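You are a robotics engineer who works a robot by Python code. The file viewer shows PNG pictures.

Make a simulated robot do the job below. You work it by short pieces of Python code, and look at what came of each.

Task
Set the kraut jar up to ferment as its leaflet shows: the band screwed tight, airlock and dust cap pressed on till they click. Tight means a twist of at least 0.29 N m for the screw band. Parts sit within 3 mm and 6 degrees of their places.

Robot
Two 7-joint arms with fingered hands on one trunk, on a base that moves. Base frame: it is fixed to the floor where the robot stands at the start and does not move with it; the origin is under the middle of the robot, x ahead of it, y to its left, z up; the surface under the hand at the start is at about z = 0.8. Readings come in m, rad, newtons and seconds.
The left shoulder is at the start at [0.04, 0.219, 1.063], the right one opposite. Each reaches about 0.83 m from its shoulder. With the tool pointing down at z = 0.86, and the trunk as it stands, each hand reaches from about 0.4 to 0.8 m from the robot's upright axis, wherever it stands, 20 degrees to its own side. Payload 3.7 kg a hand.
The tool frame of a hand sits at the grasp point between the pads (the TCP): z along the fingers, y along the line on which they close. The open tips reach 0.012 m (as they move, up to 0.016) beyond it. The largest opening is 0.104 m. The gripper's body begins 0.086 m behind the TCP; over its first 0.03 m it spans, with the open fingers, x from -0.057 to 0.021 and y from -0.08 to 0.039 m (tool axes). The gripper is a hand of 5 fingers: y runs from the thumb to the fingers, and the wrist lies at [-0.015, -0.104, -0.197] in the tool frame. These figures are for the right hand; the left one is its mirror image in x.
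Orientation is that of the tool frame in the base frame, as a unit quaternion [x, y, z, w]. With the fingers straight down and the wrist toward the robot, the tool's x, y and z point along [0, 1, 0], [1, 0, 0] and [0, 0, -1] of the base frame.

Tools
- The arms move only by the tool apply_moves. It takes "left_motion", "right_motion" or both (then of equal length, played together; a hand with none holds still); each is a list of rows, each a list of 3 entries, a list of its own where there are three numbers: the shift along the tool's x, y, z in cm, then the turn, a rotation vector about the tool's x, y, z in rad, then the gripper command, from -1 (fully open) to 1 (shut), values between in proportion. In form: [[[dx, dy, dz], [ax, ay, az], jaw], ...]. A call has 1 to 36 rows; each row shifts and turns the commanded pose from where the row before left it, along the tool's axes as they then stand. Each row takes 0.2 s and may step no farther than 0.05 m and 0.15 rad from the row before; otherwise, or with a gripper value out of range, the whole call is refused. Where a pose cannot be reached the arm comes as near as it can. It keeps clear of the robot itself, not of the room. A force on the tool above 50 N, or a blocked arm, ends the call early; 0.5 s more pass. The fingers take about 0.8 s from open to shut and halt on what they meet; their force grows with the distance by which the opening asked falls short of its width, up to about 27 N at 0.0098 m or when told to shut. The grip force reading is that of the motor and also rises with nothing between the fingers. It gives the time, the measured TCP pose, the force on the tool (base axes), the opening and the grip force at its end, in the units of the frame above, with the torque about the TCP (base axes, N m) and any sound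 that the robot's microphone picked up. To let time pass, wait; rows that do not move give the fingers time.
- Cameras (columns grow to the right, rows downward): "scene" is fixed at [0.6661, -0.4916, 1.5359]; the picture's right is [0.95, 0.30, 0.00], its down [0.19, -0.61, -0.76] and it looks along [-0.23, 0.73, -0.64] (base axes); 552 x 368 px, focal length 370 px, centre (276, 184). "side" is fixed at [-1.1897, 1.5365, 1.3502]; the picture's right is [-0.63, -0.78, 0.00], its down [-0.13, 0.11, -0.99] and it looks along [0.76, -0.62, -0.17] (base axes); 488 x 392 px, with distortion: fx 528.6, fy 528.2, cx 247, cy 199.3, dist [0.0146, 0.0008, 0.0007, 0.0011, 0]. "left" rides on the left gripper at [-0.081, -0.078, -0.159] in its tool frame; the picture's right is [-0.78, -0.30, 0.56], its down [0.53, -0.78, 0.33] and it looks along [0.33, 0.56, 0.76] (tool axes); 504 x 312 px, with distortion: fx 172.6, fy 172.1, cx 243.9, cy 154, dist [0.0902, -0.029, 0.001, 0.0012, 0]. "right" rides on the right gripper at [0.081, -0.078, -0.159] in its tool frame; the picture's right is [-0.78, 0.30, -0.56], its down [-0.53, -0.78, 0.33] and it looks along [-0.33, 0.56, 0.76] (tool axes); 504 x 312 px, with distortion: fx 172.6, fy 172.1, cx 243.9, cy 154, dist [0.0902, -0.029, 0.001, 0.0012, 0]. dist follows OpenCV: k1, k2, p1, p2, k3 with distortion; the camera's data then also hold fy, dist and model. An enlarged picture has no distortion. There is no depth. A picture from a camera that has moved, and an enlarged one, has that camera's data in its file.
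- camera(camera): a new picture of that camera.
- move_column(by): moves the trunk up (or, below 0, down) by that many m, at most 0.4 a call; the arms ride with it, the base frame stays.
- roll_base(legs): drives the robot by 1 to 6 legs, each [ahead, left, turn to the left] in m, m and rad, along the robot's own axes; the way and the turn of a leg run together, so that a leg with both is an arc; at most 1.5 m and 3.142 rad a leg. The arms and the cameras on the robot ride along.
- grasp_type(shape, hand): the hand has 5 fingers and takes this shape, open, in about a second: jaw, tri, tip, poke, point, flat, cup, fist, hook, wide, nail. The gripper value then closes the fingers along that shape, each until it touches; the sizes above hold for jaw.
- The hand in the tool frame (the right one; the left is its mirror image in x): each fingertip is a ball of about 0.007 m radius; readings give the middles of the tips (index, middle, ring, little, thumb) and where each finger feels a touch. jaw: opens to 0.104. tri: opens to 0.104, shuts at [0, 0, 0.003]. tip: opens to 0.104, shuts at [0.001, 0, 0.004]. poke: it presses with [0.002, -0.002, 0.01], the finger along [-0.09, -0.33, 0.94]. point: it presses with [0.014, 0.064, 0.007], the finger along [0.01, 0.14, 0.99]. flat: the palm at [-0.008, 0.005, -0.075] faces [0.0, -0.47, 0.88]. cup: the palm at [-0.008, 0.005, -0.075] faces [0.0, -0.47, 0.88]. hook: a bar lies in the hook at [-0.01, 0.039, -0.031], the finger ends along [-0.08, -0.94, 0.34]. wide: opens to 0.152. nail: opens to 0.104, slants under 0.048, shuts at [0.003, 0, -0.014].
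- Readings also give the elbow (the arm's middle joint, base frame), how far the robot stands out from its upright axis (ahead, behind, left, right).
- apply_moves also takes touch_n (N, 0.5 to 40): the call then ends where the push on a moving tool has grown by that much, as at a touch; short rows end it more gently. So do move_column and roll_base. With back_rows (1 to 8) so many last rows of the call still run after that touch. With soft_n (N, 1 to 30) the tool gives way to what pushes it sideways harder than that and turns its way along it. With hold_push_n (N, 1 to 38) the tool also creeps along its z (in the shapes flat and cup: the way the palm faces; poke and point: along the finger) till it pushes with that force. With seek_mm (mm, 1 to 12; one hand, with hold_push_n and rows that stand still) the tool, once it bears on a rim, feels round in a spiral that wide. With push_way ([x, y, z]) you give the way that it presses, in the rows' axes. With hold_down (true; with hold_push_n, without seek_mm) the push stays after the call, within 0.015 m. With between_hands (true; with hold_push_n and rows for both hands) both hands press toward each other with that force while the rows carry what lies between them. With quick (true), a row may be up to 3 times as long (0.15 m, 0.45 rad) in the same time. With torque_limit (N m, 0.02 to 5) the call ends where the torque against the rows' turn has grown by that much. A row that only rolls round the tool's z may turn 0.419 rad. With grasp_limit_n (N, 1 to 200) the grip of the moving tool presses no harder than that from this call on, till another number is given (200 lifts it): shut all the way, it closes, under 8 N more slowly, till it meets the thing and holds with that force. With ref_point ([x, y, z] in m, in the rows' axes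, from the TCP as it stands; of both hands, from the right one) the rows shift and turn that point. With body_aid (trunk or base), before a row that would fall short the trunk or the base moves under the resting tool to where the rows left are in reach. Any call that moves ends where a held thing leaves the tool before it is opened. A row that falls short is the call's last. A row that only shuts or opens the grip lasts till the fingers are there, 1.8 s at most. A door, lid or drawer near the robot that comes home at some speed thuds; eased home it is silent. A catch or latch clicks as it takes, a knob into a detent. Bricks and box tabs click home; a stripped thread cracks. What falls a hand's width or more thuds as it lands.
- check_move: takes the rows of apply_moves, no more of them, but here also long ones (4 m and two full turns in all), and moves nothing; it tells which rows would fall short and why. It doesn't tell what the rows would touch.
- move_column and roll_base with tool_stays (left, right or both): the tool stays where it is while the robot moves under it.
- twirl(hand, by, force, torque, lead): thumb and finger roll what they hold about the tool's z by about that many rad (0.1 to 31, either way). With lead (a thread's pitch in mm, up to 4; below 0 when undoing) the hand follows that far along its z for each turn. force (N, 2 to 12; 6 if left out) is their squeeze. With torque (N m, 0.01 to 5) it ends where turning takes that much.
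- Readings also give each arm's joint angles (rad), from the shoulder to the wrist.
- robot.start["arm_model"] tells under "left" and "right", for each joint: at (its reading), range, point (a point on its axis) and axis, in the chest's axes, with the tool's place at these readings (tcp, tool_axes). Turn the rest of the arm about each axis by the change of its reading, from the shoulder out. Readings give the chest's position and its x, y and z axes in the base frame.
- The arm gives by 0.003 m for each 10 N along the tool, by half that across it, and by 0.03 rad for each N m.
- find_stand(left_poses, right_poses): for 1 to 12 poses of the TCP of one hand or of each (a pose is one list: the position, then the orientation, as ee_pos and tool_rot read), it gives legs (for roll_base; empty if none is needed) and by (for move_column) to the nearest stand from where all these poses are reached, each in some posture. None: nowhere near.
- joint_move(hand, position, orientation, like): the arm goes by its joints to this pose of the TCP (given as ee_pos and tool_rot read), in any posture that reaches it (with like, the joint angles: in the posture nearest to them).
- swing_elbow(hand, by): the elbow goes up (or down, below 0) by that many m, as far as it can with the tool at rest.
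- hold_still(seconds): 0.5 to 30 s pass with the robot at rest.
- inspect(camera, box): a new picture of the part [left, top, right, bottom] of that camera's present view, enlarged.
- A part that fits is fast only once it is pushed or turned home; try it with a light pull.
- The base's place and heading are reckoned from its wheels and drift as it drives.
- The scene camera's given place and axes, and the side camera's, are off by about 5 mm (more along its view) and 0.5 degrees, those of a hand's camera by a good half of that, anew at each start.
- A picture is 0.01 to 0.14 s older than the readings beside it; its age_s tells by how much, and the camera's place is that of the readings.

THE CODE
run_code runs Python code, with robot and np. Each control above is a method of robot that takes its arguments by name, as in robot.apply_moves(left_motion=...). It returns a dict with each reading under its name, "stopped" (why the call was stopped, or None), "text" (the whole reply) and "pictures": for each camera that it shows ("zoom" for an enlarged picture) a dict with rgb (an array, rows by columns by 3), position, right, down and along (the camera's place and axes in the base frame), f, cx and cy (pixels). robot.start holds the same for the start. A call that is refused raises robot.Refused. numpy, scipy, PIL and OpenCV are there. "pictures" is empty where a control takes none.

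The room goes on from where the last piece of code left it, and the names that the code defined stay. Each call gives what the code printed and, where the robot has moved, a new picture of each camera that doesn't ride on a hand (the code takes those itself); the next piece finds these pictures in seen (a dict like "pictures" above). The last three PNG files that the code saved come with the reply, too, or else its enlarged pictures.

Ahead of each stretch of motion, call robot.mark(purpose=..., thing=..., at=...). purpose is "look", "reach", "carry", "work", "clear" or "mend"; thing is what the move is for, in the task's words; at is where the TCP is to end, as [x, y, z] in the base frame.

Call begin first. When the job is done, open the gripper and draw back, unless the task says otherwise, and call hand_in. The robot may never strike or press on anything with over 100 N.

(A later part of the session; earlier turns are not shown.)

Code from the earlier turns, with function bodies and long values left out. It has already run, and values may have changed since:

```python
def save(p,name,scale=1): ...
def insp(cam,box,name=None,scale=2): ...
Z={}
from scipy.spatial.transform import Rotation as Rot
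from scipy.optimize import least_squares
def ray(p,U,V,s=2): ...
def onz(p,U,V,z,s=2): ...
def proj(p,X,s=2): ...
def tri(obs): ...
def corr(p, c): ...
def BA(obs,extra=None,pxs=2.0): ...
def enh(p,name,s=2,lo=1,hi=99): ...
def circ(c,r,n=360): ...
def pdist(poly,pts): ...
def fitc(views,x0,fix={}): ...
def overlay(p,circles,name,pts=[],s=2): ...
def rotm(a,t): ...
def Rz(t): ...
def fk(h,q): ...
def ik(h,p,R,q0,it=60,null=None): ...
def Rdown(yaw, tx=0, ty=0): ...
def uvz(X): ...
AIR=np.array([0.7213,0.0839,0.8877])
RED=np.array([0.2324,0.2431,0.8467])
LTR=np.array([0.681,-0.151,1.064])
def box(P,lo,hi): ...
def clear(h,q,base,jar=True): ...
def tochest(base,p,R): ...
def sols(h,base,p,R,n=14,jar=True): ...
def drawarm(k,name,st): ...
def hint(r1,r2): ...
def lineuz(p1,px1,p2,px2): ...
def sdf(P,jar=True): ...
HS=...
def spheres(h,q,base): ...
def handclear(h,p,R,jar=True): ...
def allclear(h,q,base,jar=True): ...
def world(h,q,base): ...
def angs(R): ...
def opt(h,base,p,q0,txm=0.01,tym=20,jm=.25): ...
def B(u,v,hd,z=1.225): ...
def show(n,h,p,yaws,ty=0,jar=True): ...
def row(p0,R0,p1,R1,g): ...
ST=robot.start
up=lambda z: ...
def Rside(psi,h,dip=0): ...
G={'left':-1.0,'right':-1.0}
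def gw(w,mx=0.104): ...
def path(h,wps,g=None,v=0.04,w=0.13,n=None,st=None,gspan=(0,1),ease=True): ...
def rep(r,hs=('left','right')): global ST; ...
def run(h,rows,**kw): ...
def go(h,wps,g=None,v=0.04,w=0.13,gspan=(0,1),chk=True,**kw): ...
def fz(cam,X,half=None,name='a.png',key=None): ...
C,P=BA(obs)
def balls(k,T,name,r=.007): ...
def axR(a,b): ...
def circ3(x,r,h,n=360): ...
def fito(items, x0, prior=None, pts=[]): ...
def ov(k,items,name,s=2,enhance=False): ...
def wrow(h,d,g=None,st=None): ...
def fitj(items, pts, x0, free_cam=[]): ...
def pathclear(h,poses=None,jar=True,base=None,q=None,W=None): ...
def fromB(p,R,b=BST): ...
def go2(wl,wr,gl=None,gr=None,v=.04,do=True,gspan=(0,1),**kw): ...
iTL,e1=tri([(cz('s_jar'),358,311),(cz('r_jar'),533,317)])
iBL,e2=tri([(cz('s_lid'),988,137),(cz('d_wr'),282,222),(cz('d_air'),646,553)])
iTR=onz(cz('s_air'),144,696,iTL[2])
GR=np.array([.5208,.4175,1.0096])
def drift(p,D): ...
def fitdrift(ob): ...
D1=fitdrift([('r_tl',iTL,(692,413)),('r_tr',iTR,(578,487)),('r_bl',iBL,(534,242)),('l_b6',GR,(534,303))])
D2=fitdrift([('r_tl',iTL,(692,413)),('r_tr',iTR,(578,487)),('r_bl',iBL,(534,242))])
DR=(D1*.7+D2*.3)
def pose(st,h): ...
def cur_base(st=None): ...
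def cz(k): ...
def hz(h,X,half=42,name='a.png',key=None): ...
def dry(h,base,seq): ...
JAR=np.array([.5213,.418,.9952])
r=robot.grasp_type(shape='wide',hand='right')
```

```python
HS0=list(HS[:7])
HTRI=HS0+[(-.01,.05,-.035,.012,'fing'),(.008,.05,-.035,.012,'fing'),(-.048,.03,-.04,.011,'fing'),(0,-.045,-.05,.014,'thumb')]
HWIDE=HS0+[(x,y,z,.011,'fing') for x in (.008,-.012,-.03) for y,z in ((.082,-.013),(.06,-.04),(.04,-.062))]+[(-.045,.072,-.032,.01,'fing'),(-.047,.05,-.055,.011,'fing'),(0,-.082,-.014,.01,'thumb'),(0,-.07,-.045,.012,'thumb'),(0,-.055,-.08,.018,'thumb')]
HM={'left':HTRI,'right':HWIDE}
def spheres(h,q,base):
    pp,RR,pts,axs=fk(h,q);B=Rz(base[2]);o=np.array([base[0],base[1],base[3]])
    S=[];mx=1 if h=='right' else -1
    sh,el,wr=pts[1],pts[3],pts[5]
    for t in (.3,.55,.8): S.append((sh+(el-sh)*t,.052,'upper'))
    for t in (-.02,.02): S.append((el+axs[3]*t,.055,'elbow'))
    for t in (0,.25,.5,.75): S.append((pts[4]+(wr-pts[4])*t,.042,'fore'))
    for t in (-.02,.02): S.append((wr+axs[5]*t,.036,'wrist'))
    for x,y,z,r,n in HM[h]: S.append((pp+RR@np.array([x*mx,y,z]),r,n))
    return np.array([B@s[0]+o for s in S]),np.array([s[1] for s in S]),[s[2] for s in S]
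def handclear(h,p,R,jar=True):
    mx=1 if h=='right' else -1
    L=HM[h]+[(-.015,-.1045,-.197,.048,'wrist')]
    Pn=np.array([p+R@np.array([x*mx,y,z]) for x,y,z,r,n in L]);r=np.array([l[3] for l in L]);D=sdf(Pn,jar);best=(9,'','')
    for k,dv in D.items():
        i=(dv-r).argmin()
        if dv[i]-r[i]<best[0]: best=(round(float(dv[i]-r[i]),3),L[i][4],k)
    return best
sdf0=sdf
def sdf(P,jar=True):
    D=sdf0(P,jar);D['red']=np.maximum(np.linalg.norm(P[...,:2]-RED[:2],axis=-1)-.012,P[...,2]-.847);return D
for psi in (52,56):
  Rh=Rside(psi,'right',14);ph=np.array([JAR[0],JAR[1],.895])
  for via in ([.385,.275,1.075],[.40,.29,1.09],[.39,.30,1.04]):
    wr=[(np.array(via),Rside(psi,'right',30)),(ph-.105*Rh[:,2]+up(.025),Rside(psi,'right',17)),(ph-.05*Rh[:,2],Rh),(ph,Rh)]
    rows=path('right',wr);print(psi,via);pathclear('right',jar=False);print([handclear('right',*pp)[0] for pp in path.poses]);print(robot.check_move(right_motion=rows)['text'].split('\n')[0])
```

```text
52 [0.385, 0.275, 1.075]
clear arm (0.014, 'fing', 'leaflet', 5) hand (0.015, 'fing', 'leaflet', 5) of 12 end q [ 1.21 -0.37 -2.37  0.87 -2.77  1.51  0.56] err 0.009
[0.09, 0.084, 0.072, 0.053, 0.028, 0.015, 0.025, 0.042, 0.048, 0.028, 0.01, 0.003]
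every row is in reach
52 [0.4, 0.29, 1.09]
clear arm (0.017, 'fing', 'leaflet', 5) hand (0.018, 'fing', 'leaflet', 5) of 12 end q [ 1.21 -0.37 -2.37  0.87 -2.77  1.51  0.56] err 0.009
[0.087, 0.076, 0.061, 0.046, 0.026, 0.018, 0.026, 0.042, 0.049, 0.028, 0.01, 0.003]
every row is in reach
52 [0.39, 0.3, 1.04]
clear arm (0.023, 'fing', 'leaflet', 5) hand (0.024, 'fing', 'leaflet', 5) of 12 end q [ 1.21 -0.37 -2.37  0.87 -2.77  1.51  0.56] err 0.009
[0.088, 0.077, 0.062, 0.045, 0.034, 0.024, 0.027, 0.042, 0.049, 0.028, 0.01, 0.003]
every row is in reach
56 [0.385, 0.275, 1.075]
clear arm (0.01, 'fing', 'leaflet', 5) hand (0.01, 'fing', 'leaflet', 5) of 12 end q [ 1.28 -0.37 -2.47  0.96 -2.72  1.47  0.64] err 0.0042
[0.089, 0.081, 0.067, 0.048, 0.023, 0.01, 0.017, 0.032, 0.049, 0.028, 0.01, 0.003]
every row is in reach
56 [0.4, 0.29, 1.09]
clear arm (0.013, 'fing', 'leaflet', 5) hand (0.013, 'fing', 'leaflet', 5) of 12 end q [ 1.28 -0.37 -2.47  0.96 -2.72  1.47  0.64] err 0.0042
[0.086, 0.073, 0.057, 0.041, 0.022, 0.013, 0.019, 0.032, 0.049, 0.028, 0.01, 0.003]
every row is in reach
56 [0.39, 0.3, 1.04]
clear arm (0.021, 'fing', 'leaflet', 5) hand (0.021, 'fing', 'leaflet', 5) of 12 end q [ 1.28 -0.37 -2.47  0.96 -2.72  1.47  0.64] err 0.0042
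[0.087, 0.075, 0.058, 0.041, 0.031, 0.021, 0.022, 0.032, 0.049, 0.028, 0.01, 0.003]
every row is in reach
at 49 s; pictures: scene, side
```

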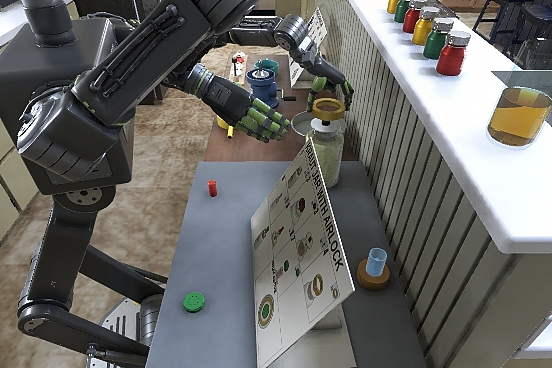

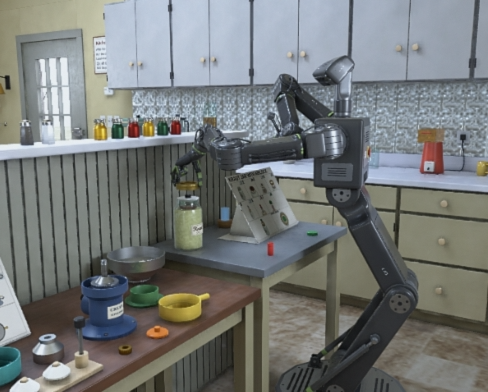

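```python
PSI=53;Rh=Rside(PSI,'right',14);PH=np.array([JAR[0],JAR[1],.895])
wr=[(np.array([.382,.305,1.035]),Rside(PSI,'right',30)),(ph-.105*Rh[:,2]+up(.022)-.012*Rh[:,1],Rside(PSI,'right',18)),(PH-.05*Rh[:,2],Rh)]
YS=62
wl=[(np.array([JAR[0],JAR[1],1.045]),Rdown(50)),(np.array([JAR[0],JAR[1],1.026]),Rdown(YS))]
r=go2(wl,wr,v=.035)
print([handclear('right',*pp)[0] for pp in path.poses])
if r:
    hz('left',JAR+up(.01),80,key='l_b7');p=robot.camera(camera='right')['pictures']['right'];p['DR']=DR.copy();Z['r_f2']=p;ov('r_f2',[(JAR,[(.042,0),(.056,-.06),(.056,-.18),(.05,-.0377)])],'b.png')
    fz('side',JAR+up(.0),name='c.png',key='d_b7');fz('scene',JAR+up(.0),name=None,key='s_b7')
```

```text
clear arm (0.049, 'fing', 'jar', 11) hand (0.049, 'fing', 'jar', 11) of 12 end q [ 1.41  0.32 -1.36  1.43  0.75 -1.69  1.5 ] err 0.0
clear arm (0.032, 'fing', 'leaflet', 6) hand (0.033, 'fing', 'leaflet', 6) of 12 end q [ 1.37 -0.37 -2.48  1.21 -2.62  1.66  0.75] err 0.001
arm-arm 0.091 every row is in reach
t 52.0 stopped: None
left [0.5204 0.4179 1.0261] (62, 0, 0) F [0.2, 0.0, 0.0] M [0.01, -0.03, 0.02] w 0.0874 gf 15.1 q [1.415, 0.316, -1.36, 1.435, 0.742, -1.702, 1.504] el [0.1964, 0.4561, 1.1868]
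right [0.4897 0.3777 0.9064] (-37, 0, 76) F [0.7, -0.2, 0.1] M [-0.01, 0.01, -0.05] w 0.1519 gf 0.1 q [1.257, -0.251, -2.271, 1.23, -2.88, 1.733, 0.592] el [0.4059, 0.0869, 1.1261]
  > left_touch: [[-0.008, 0.046, 0.0003], [0.0072, 0.0462, 0.0043], -, -, [0.0012, -0.047, -0.0005]]
  > left joints allow a turn about the tool's z of: [2.443, -1.222]
  > right joints allow a turn about the tool's z of: [5.585, -0.349]
chest [0.0689, 0.0221, 1.2315] base [0.0634, 0.0197, 0.569]
[0.089, 0.082, 0.071, 0.057, 0.046, 0.039, 0.033, 0.033, 0.045, 0.049, 0.038, 0.034]
at 52 s; pictures: scene, side, a.png, b.png, c.png
```

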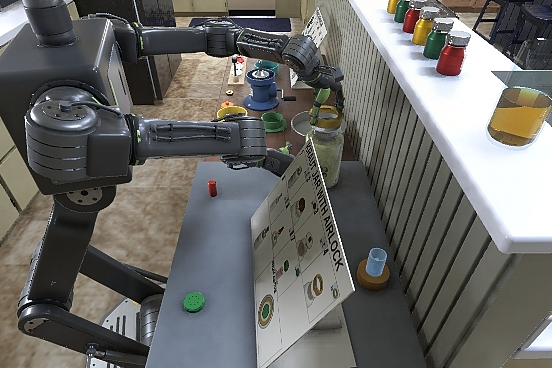

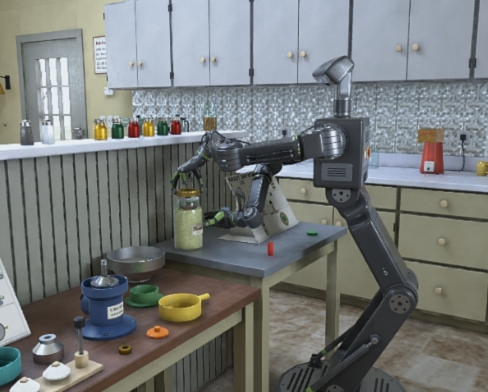

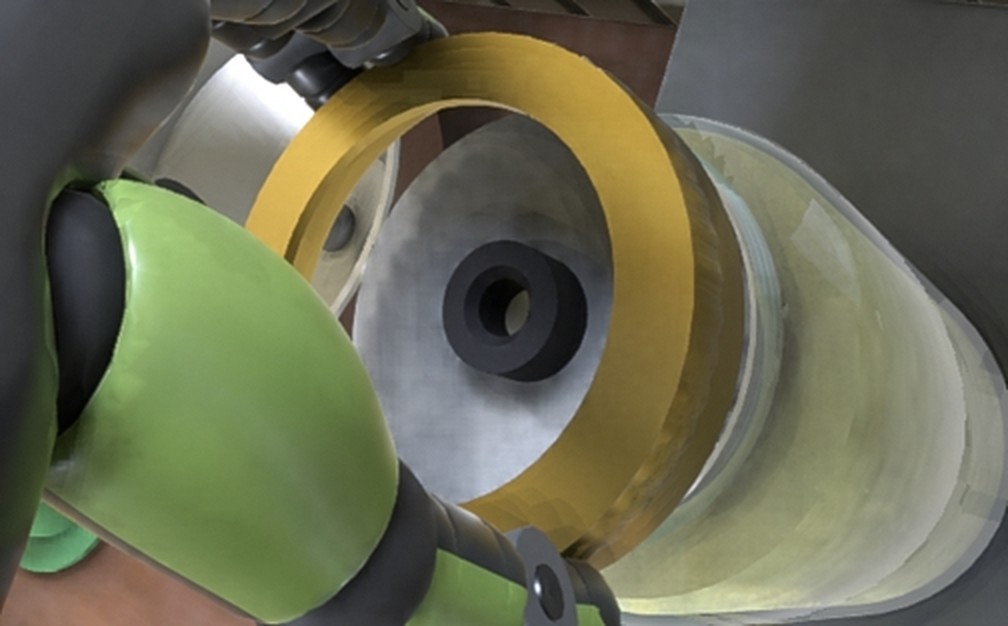

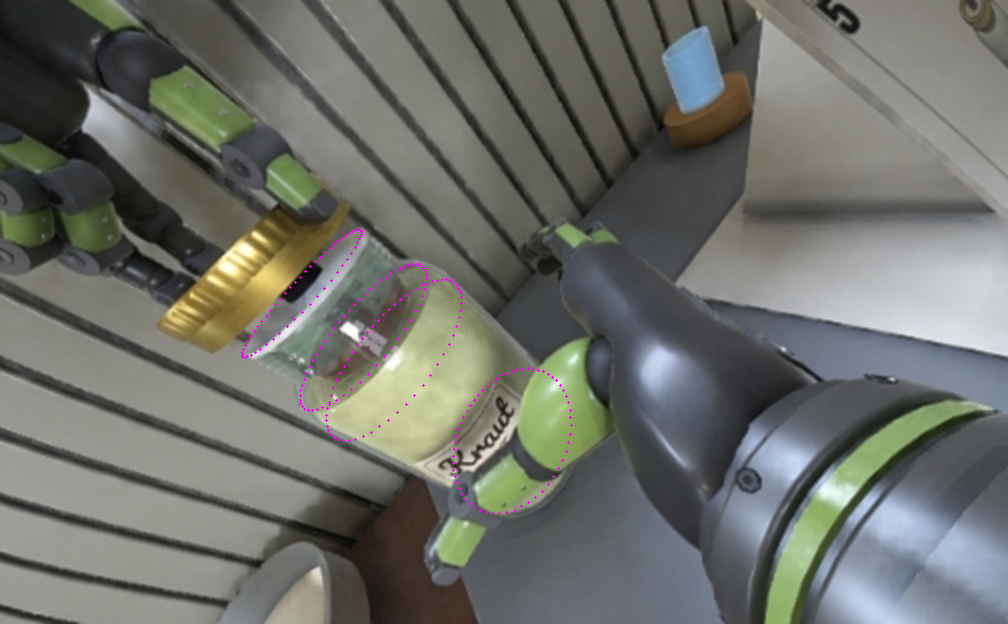

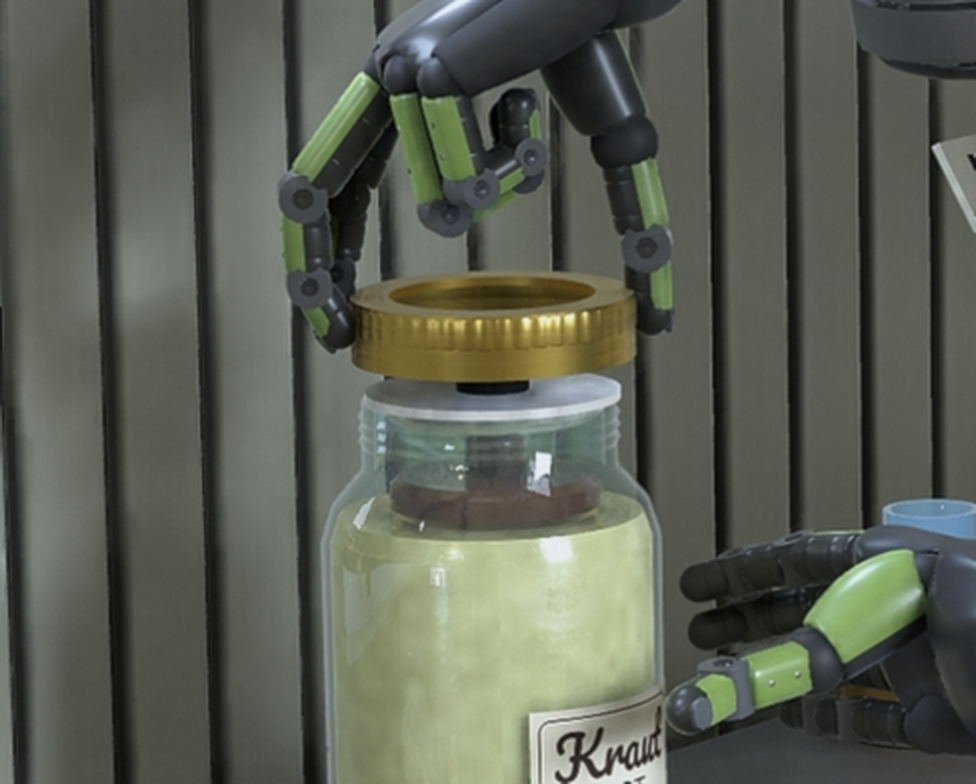

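```python
hz('right',AIR-up(.03),42,'b.png','r_air1')
robot.mark(purpose='reach',thing='kraut jar',at=PH.tolist())
r=go('right',[(PH-.002*Rh[:,2],Rh)],v=.018)
if r and np.linalg.norm(r['right_force'])<3:
    r=run('right',[[[0,0,0],[0,0,0],1.0]],grasp_limit_n=20);print(r['right_fingertips'])
hz('right',JAR+up(.01),70,'a.png','r_b8');fz('side',JAR-up(.03),60,name='c.png')
```

```text
t 53.2 stopped: None
right [0.5219 0.4169 0.8951] (-37, 0, 76) F [0.5, -0.8, 0.1] M [-0.02, 0.05, 0.0] w 0.1519 gf 0.0 q [1.196, -0.33, -2.281, 0.918, -2.88, 1.527, 0.527] el [0.3814, 0.1006, 1.1116]
  > left_touch: [[-0.0071, 0.0457, 0.0012], [0.0084, 0.0457, 0.0045], -, -, [0.0002, -0.0468, -0.0004]]
  > right joints allow a turn about the tool's z of: [2.967, -0.175]
chest [0.0678, 0.0232, 1.2314] base [0.0634, 0.0197, 0.569]
t 55.4 stopped: None
right [0.5197 0.416  0.8943] (-37, 0, 76) F [-1.1, -2.0, 0.4] M [-0.01, -0.1, 0.1] w 0.1088 gf 20.2 q [1.197, -0.328, -2.283, 0.925, -2.883, 1.531, 0.529] el [0.3814, 0.1006, 1.1116]
  > left_mean force: [0.07, -0.07, -0.21]
  > left_touch: [[-0.0074, 0.0465, 0.001], [0.0078, 0.0468, 0.004], -, -, [-0.0006, -0.0474, -0.0002]]
  > right_mean force: [0.12, -0.72, 0.06]
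  > right_touch: [[0.0083, 0.0517, -0.019], [-0.0105, 0.0551, 0.0028], [-0.0273, 0.0542, 0.0008], -, [0.0011, -0.0555, -0.0078]]
  > right joints allow a turn about the tool's z of: [2.967, -0.175]
chest [0.0674, 0.0214, 1.2312] base [0.0634, 0.0197, 0.569]
[[0.0055, 0.062, 0.0014], [-0.0101, 0.0598, 0.0037], [-0.0272, 0.0574, 0.0002], [-0.0435, 0.055, -0.0176], [0.0001, -0.0608, 0.0008]]
at 55 s; pictures: scene, side, b.png, a.png, c.png
```

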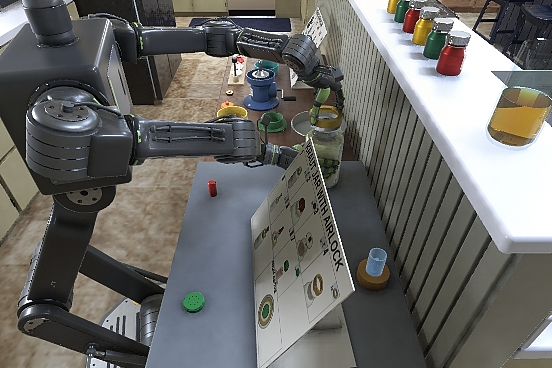

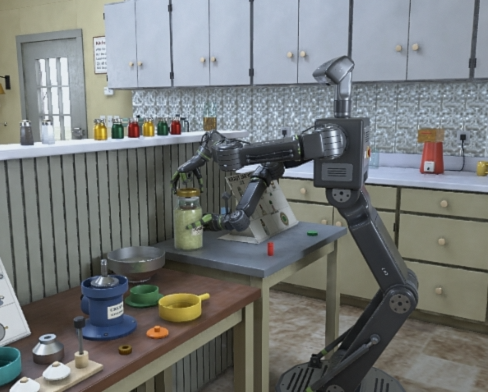

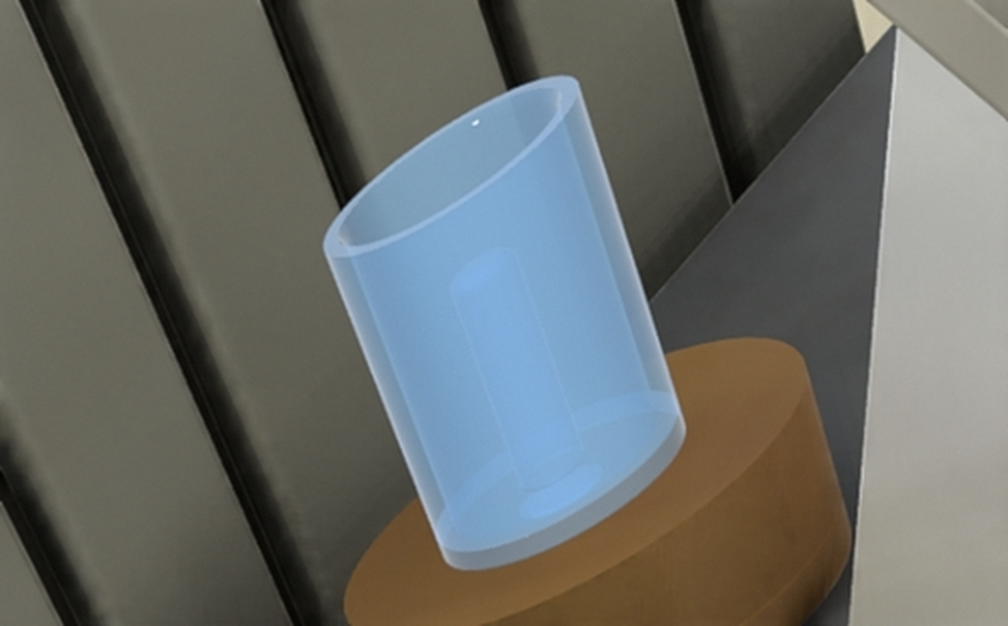

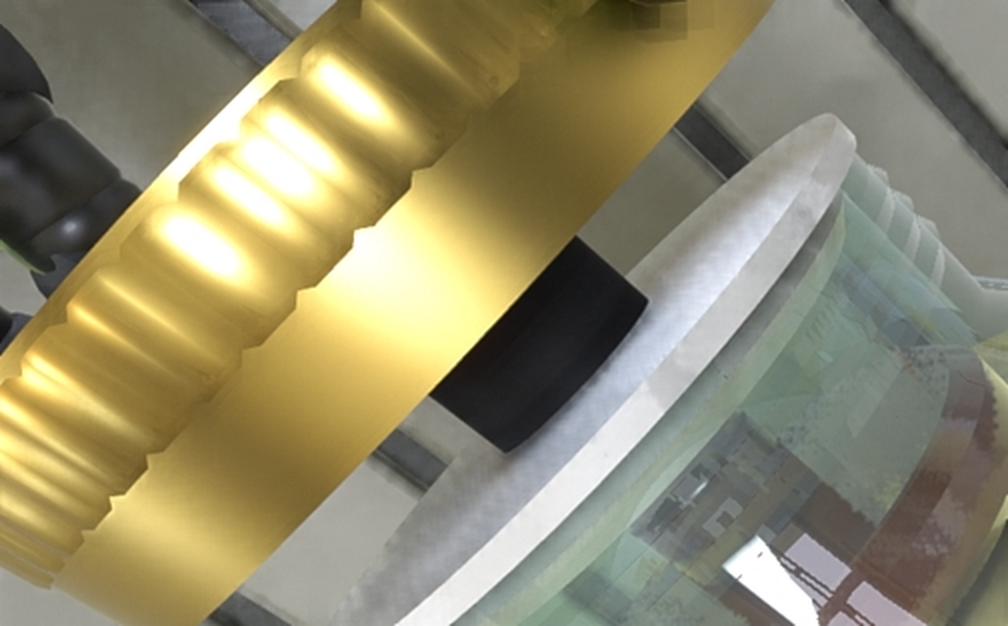

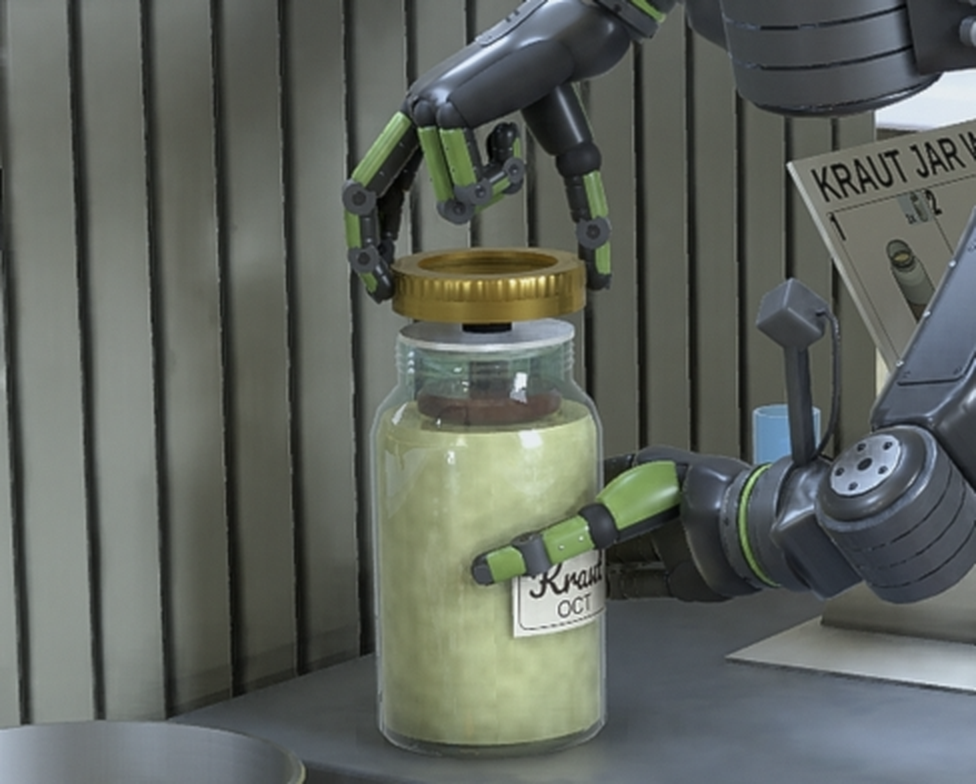

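```python
hz('left',JAR+up(.01),80,'a.png',key='l_b9');hz('right',JAR+up(.012),100,'b.png','r_b9');fz('scene',JAR+up(.0),name='c.png',key='s_b9')
```

```text
at 55 s; pictures: a.png, b.png, c.png
```

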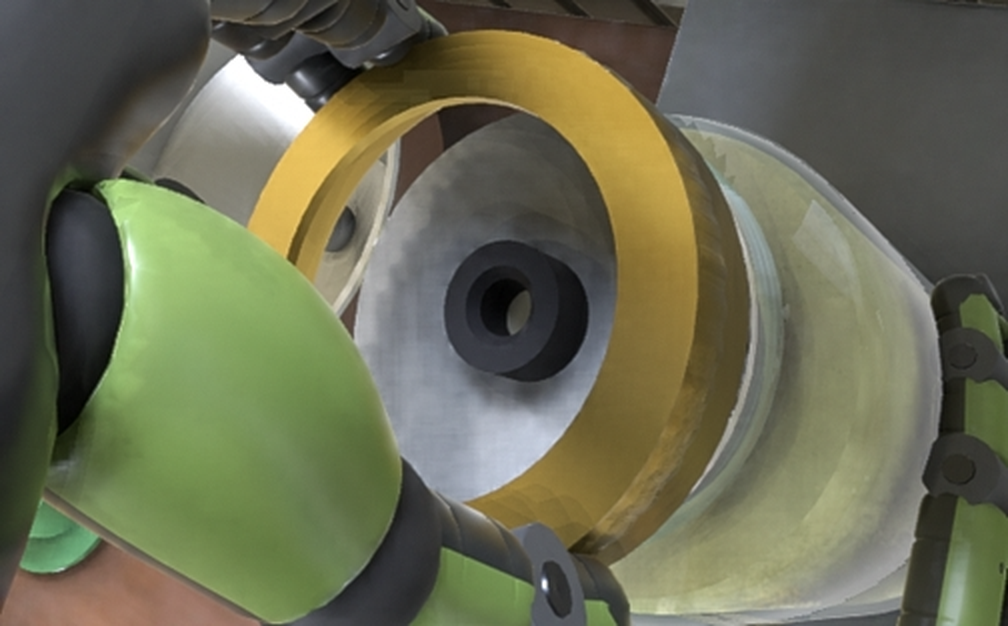

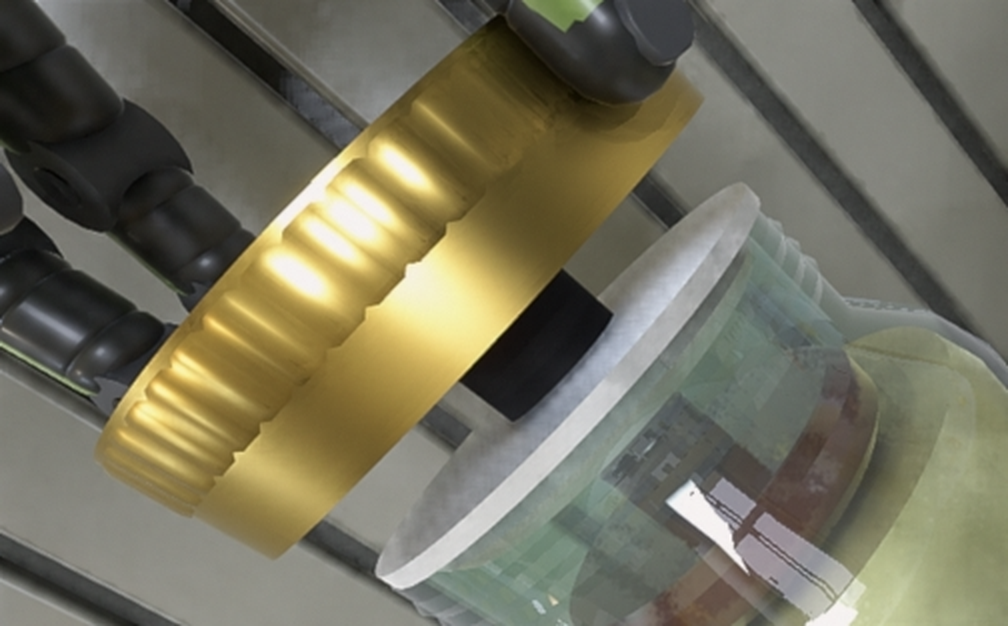

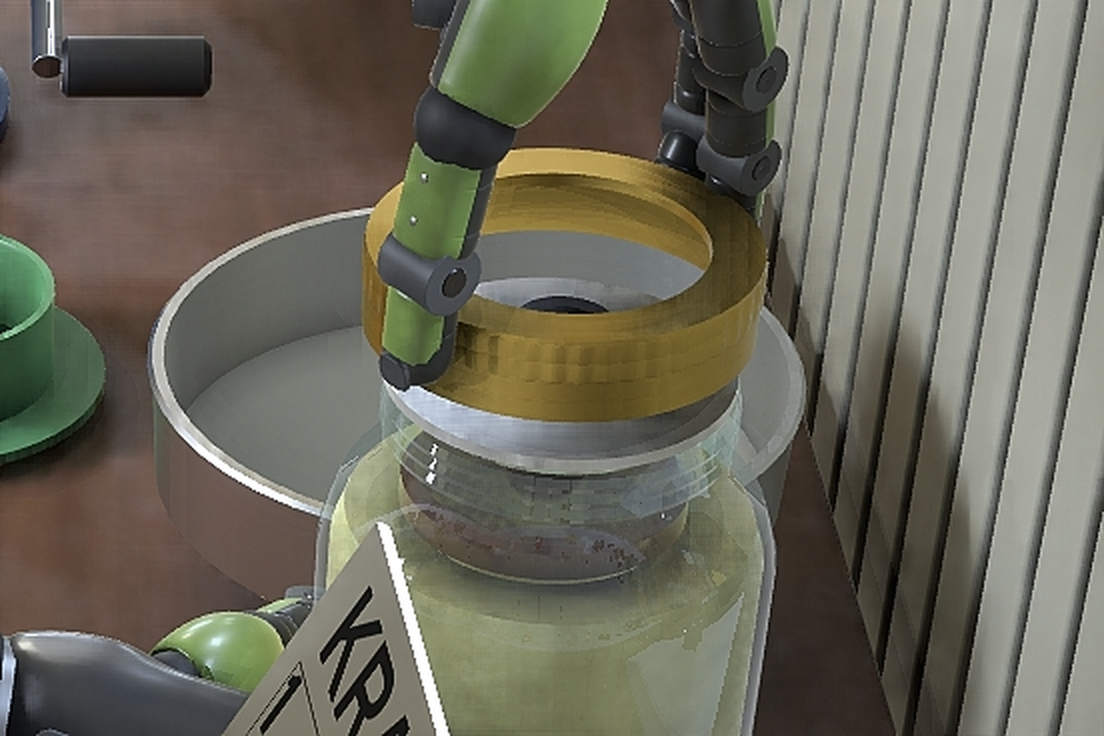

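```python
fz('side',JAR+up(.0),name='d.png',key='d_b9')
```

```text
at 55 s; pictures: d.png
```

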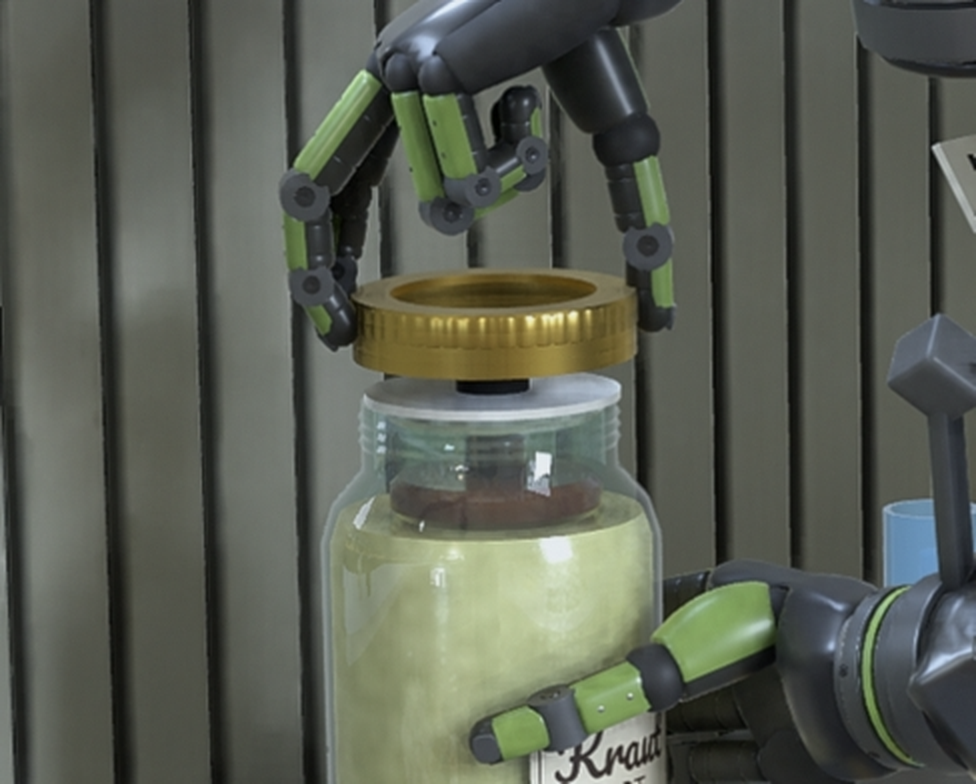

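```python
it=[(0,'d_b9',.042,0,[(364,393),(621,387)]),(0,'s_b9',.042,0,[(570,462),(420,410)]),(0,'r_b9',.042,0,[(377,573),(745,184),(600,382)]),(0,'l_b9',.042,0,[(355,330),(520,114)]),
 (1,'d_b9',.0468,0,[(352,297),(638,289),(495,268)]),(1,'d_b9',.046,-.021,[(354,355),(636,349),(495,376)]),
 (1,'s_b9',.0468,0,[(364,232),(768,255),(555,148)]),(1,'s_b9',.046,-.021,[(575,421)]),(1,'s_b9',.0338,0,[(712,250),(575,314)]),
 (1,'r_b9',.046,-.021,[(275,559),(704,100),(520,315)]),(1,'r_b9',.0468,0,[(96,458),(320,172)]),
 (1,'l_b9',.0468,0,[(500,30),(697,270),(247,230)]),(1,'l_b9',.0338,0,[(617,270),(475,97),(286,255)])]
X=fitj(it,[(0,'l_b9',.0122,(501,307))],np.r_[JAR+up(.0022),JAR+up(.034)],['l_b9','r_b9'])
print('offset to lid',(X[1]-X[0])*1000,'to jar',(X[1]-JAR)*1000)
xb=fito([i[1:] for i in it if i[0]==1],np.r_[X[1],0,0])
```

```text
[[0.5213 0.4171 0.9982]
 [0.5195 0.4171 1.031 ]] cam shift [-1.2572 -2.3287  0.5165 -1.362  -0.0274  3.4698] 
res [ 0.6  0.2  2.9 -4.1  0.9 -2.  -0.2 -0.3 -0.5  0.1  1.1  0.5 -0.1  1.  -0.6  0.9 -0.9 -2.6 -1.9 -0.4 -0.8  4.4  2.8  1.7  3.3 -0.2  1.2 -3.1 -2.5
 -0.1  2.7  1.5 -2.6 -2.8 -1.3 -2.3  0.5 -1.4 -0.   3.5]
offset to lid [-1.7378  0.01   32.7993] to jar [-1.7862 -0.8579 35.811 ]
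fit [0.5195 0.4182 1.03  ] normal [-0.0589 -0.0094  0.9982] tilt deg 3.4 sd [0.1 0.2 0.1 2.3 3.7] res [-1.   6.5 -2.1 -4.9  9.5 -9.9  3.3 -1.1  0.4 -2.6 -0.8 -1.7  7.7 14.6  0.4 -3.7 -2.   6.5 -2.4  3.9  0.5 10.1  7.7]
at 55 s; pictures: none, as the robot has not moved
```

```python
robot.mark(purpose='carry',thing='screw band',at=[.521,.418,1.0])
pl0,_=pose(ST,'left')
rows=[wrow('left',[.0017,.0005,-.003])]+[wrow('left',[0,0,-.004])]*5+[wrow('left',[0,0,-.002])]*5
r=run('left',rows,touch_n=4);print(pose(ST,'left')[0]-pl0,r['right_force'])
hz('left',JAR+up(.01),80,'a.png',key='l_b10');hz('right',JAR+up(.0),100,'b.png','r_b10');fz('side',JAR+up(.0),name='c.png',key='d_b10')
```

```text
t 57.6 stopped: stopped in row 9 (left hand): the force on the tool changed by as much as was asked; the commanded pose now lies on the row's line, as far along as the tool got
left [0.523  0.4187 1.0035] (62, 0, 0) F [-1.0, 2.1, 1.2] M [0.06, -0.02, -0.05] w 0.087 gf 14.8 q [1.377, 0.307, -1.374, 1.414, 0.707, -1.665, 1.515] el [0.1952, 0.454, 1.1745]
  > left_touch: [[-0.0075, 0.0466, 0.0005], [0.007, 0.0456, 0.0041], -, -, [0.0003, -0.0457, 0.0001]]
  > right_touch: [[0.008, 0.0531, -0.019], [-0.0107, 0.057, 0.0027], [-0.0268, 0.0551, -0.0005], -, [0.0007, -0.0535, -0.0095]]
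  > left joints allow a turn about the tool's z of: [2.269, -1.222]
  > stopped in row 9 (left hand): the force on the tool changed by as much as was asked; the commanded pose now lies on the row's line, as far along as the tool got
chest [0.0681, 0.0229, 1.2315] base [0.0635, 0.0197, 0.569]
[ 0.0027  0.0007 -0.023 ] [-0.4, -1.2, 0.4]
at 58 s; pictures: scene, side, a.png, b.png, c.png
```

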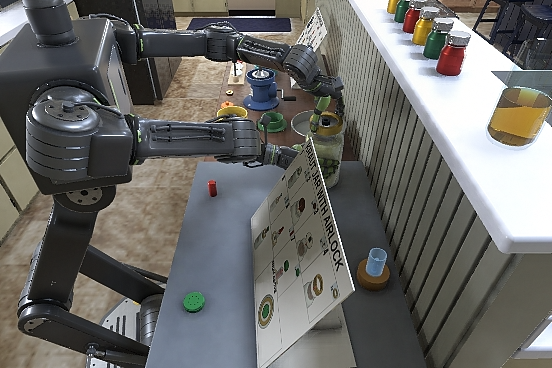

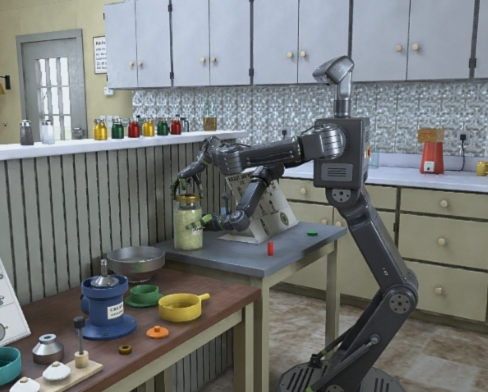

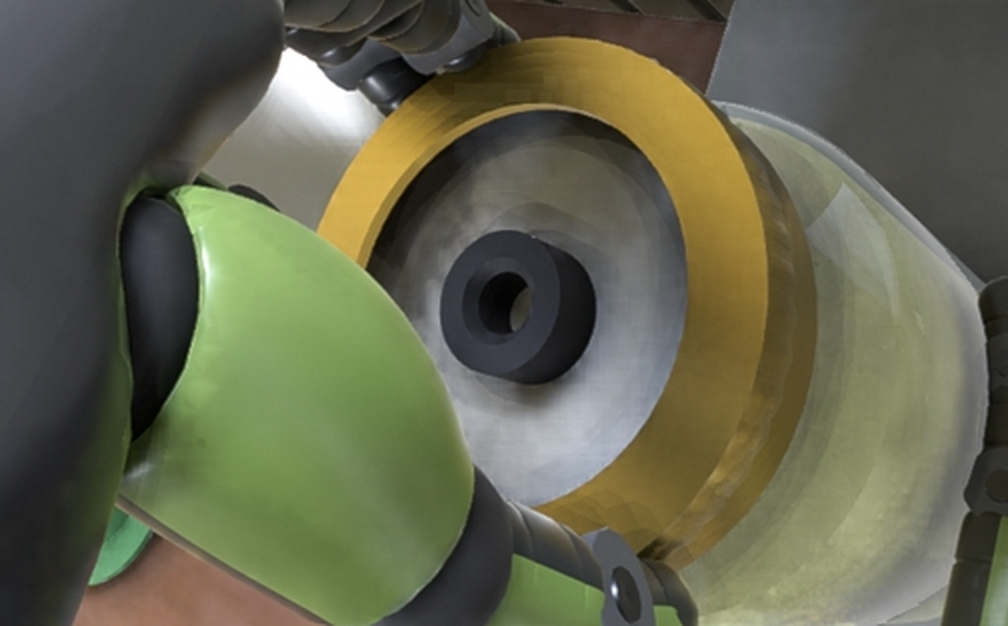

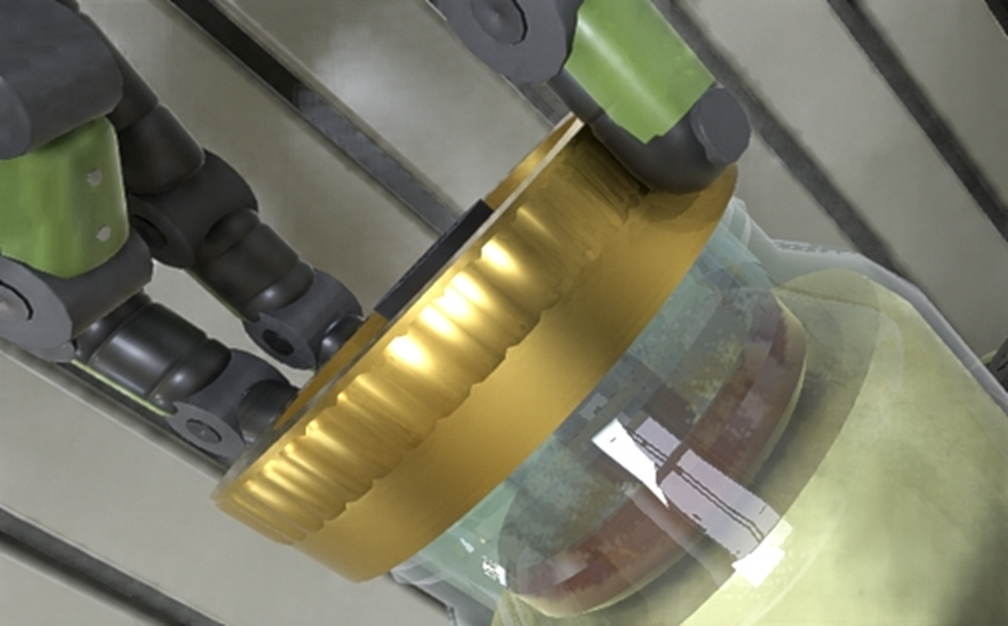

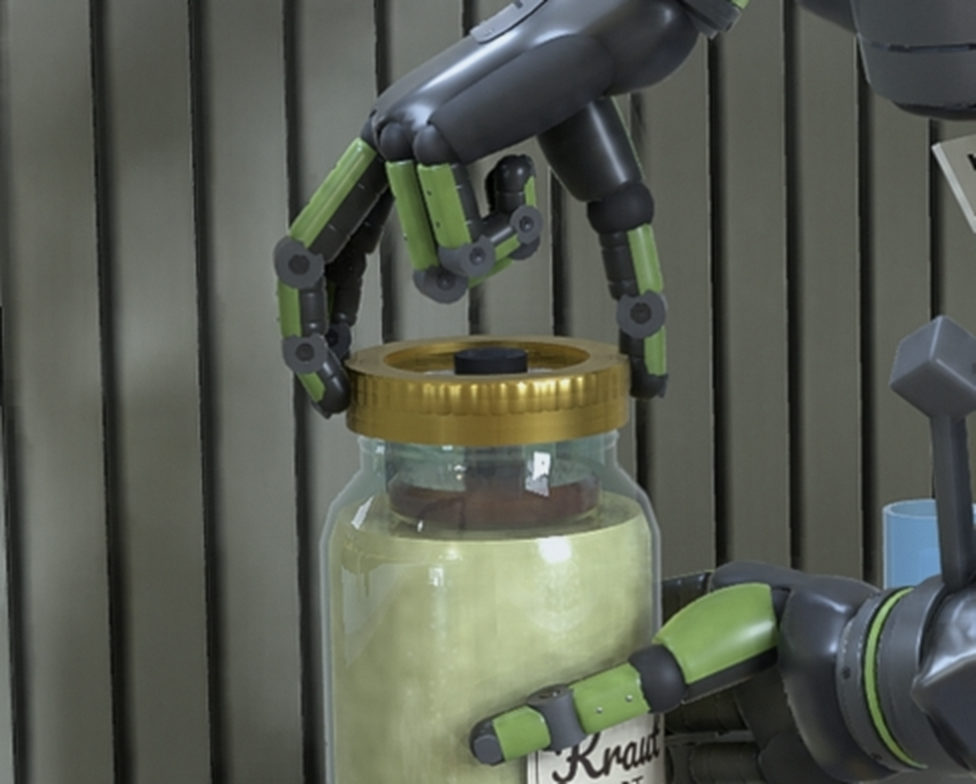

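```python
def turnrows(ang,step,g):
    n=int(np.ceil(abs(ang)/step));return [[[0,0,0],[0,0,ang/n],g]]*n
robot.mark(purpose='work',thing='screw band',at=[.521,.418,1.002])
rows=turnrows(np.radians(104),.15,1.0)
print(robot.check_move(left_motion=rows)['text'].split('\n')[0])
pl,Rl=pose(ST,'left');pathclear('left',[(pl,Rdown(y)) for y in range(62,-45,-8)],jar=False)
r=run('left',rows,hold_push_n=4,torque_limit=.3,grasp_limit_n=10);print(r['right_force'],r['right_moment'])
hz('right',JAR+up(.0),100,'b.png','r_b11');fz('side',JAR+up(.0),name='c.png',key='d_b11')
```

```text
every row is in reach
clear arm (0.093, 'cam', 'counter', 0) hand (0.093, 'cam', 'counter', 0) of 14 end q [ 1.35  0.43 -1.23  1.05  1.72 -1.21 -0.8 ] err 0.0
t 60.7 stopped: None
left [0.5235 0.4173 1.0026] (-42, 0, 0) F [-0.4, 0.7, 3.9] M [-0.04, -0.01, 0.07] w 0.0869 gf 9.6 q [1.318, 0.422, -1.155, 1.063, 1.665, -1.237, -0.791] el [0.1642, 0.4769, 1.1644]
  > left_touch: [[-0.0062, 0.0465, 0.0012], [0.0079, 0.0459, 0.0041], -, -, [0.0, -0.0468, -0.0015]]
  > right_touch: [[0.008, 0.0531, -0.0188], [-0.0102, 0.0573, 0.0031], [-0.0271, 0.0546, 0.0007], -, [0.001, -0.0527, -0.0103]]
  > left joints allow a turn about the tool's z of: [0.524, -2.967]
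chest [0.0677, 0.0229, 1.2315] base [0.0634, 0.0197, 0.569]
[-0.6, -1.1, 0.6] [-0.08, -0.02, -0.06]
at 61 s; pictures: scene, side, b.png, c.png
```

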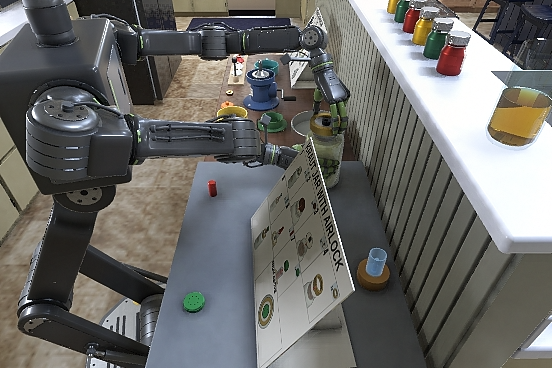

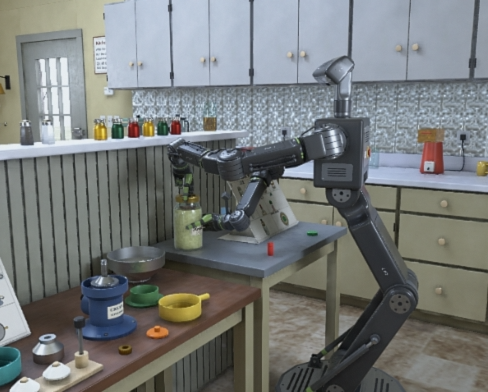

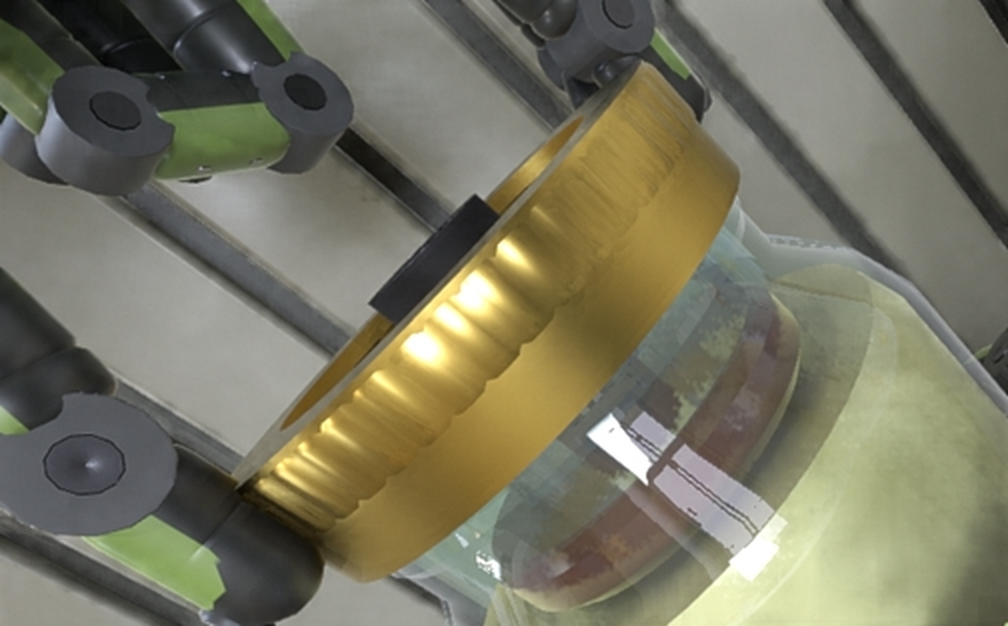

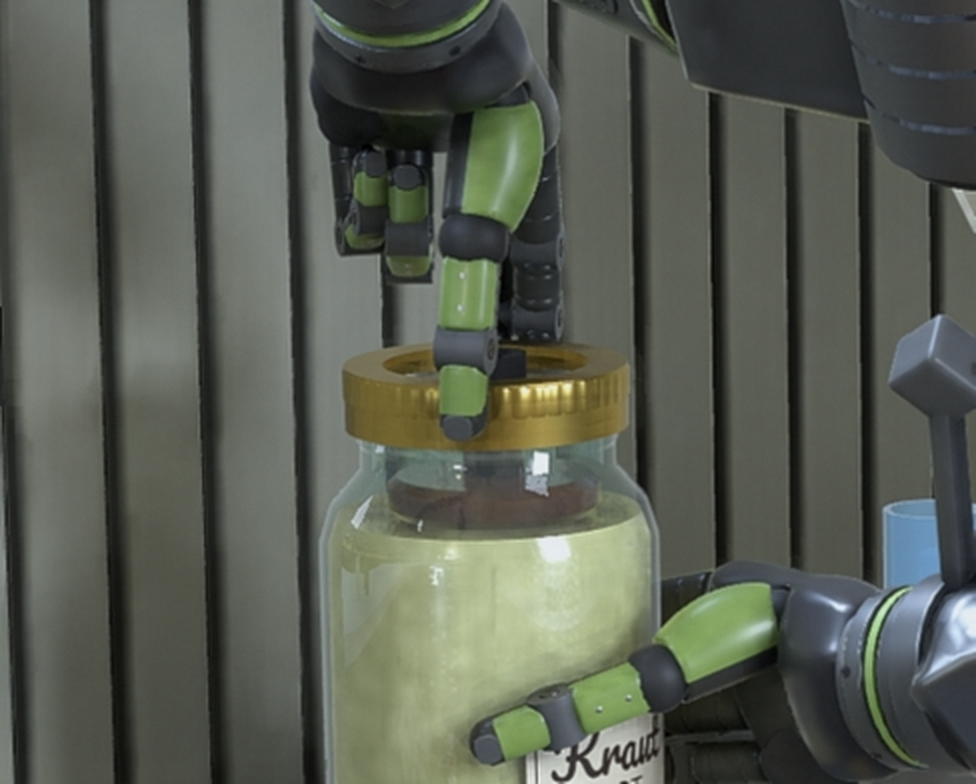

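```python
def regrip(ang,limit=10):
    w=np.array([.6,1,1,1,1,1,1,.6]);rows=[[[0,0,0],[0,0,0],-1.0]]+[[[0,0,0],[0,0,-ang*k/w.sum()],-1.0] for k in w]+[[[0,0,0],[0,0,0],1.0]]
    return run('left',rows,grasp_limit_n=limit)
r=regrip(np.radians(104))
hz('right',JAR+up(.0),100,'a.png','r_b12')
if not r['stopped']:
    r=run('left',turnrows(np.radians(104),.13,1.0),hold_push_n=4,torque_limit=.25);print(r['right_force'],r['right_moment'])
hz('right',JAR+up(.0),100,'b.png','r_b13');fz('side',JAR+up(.0),name='c.png',key='d_b13')
```

```text
t 64.4 stopped: None
left [0.5216 0.4184 1.0011] (62, 0, 0) F [-0.2, 0.1, 0.8] M [0.01, 0.0, 0.0] w 0.0938 gf 10.4 q [1.342, 0.305, -1.332, 1.417, 0.674, -1.677, 1.494] el [0.1971, 0.4519, 1.1677]
  > left_touch: [[-0.0084, 0.0468, -0.0038], [0.0071, 0.048, 0.0041], -, -, [-0.0004, -0.0462, -0.004]]
  > right_touch: [[0.0078, 0.0536, -0.0173], [-0.0104, 0.0574, 0.0044], [-0.0265, 0.0546, 0.0007], -, [0.0015, -0.0529, -0.0096]]
  > left joints allow a turn about the tool's z of: [2.269, -1.222]
chest [0.0681, 0.0227, 1.2318] base [0.0634, 0.0197, 0.569]
t 67.7 stopped: None
left [0.5224 0.4206 0.9983] (-42, 0, 0) F [0.8, 2.2, 3.5] M [0.01, 0.04, 0.04] w 0.0937 gf 10.3 q [1.299, 0.424, -1.133, 1.07, 1.634, -1.241, -0.784] el [0.164, 0.4795, 1.1603]
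  > left_touch: [[-0.0078, 0.0457, -0.0021], [0.0079, 0.0469, 0.0038], -, -, [-0.001, -0.0464, -0.0034]]
  > right_touch: [[0.0075, 0.0522, -0.0182], [-0.011, 0.0559, 0.004], [-0.0267, 0.0548, 0.0018], -, [0.0013, -0.0541, -0.009]]
  > left joints allow a turn about the tool's z of: [0.524, -2.967]
chest [0.0678, 0.023, 1.2318] base [0.0634, 0.0197, 0.569]
[-1.2, -2.4, 1.2] [0.01, -0.05, -0.12]
at 68 s; pictures: scene, side, a.png, b.png, c.png
```

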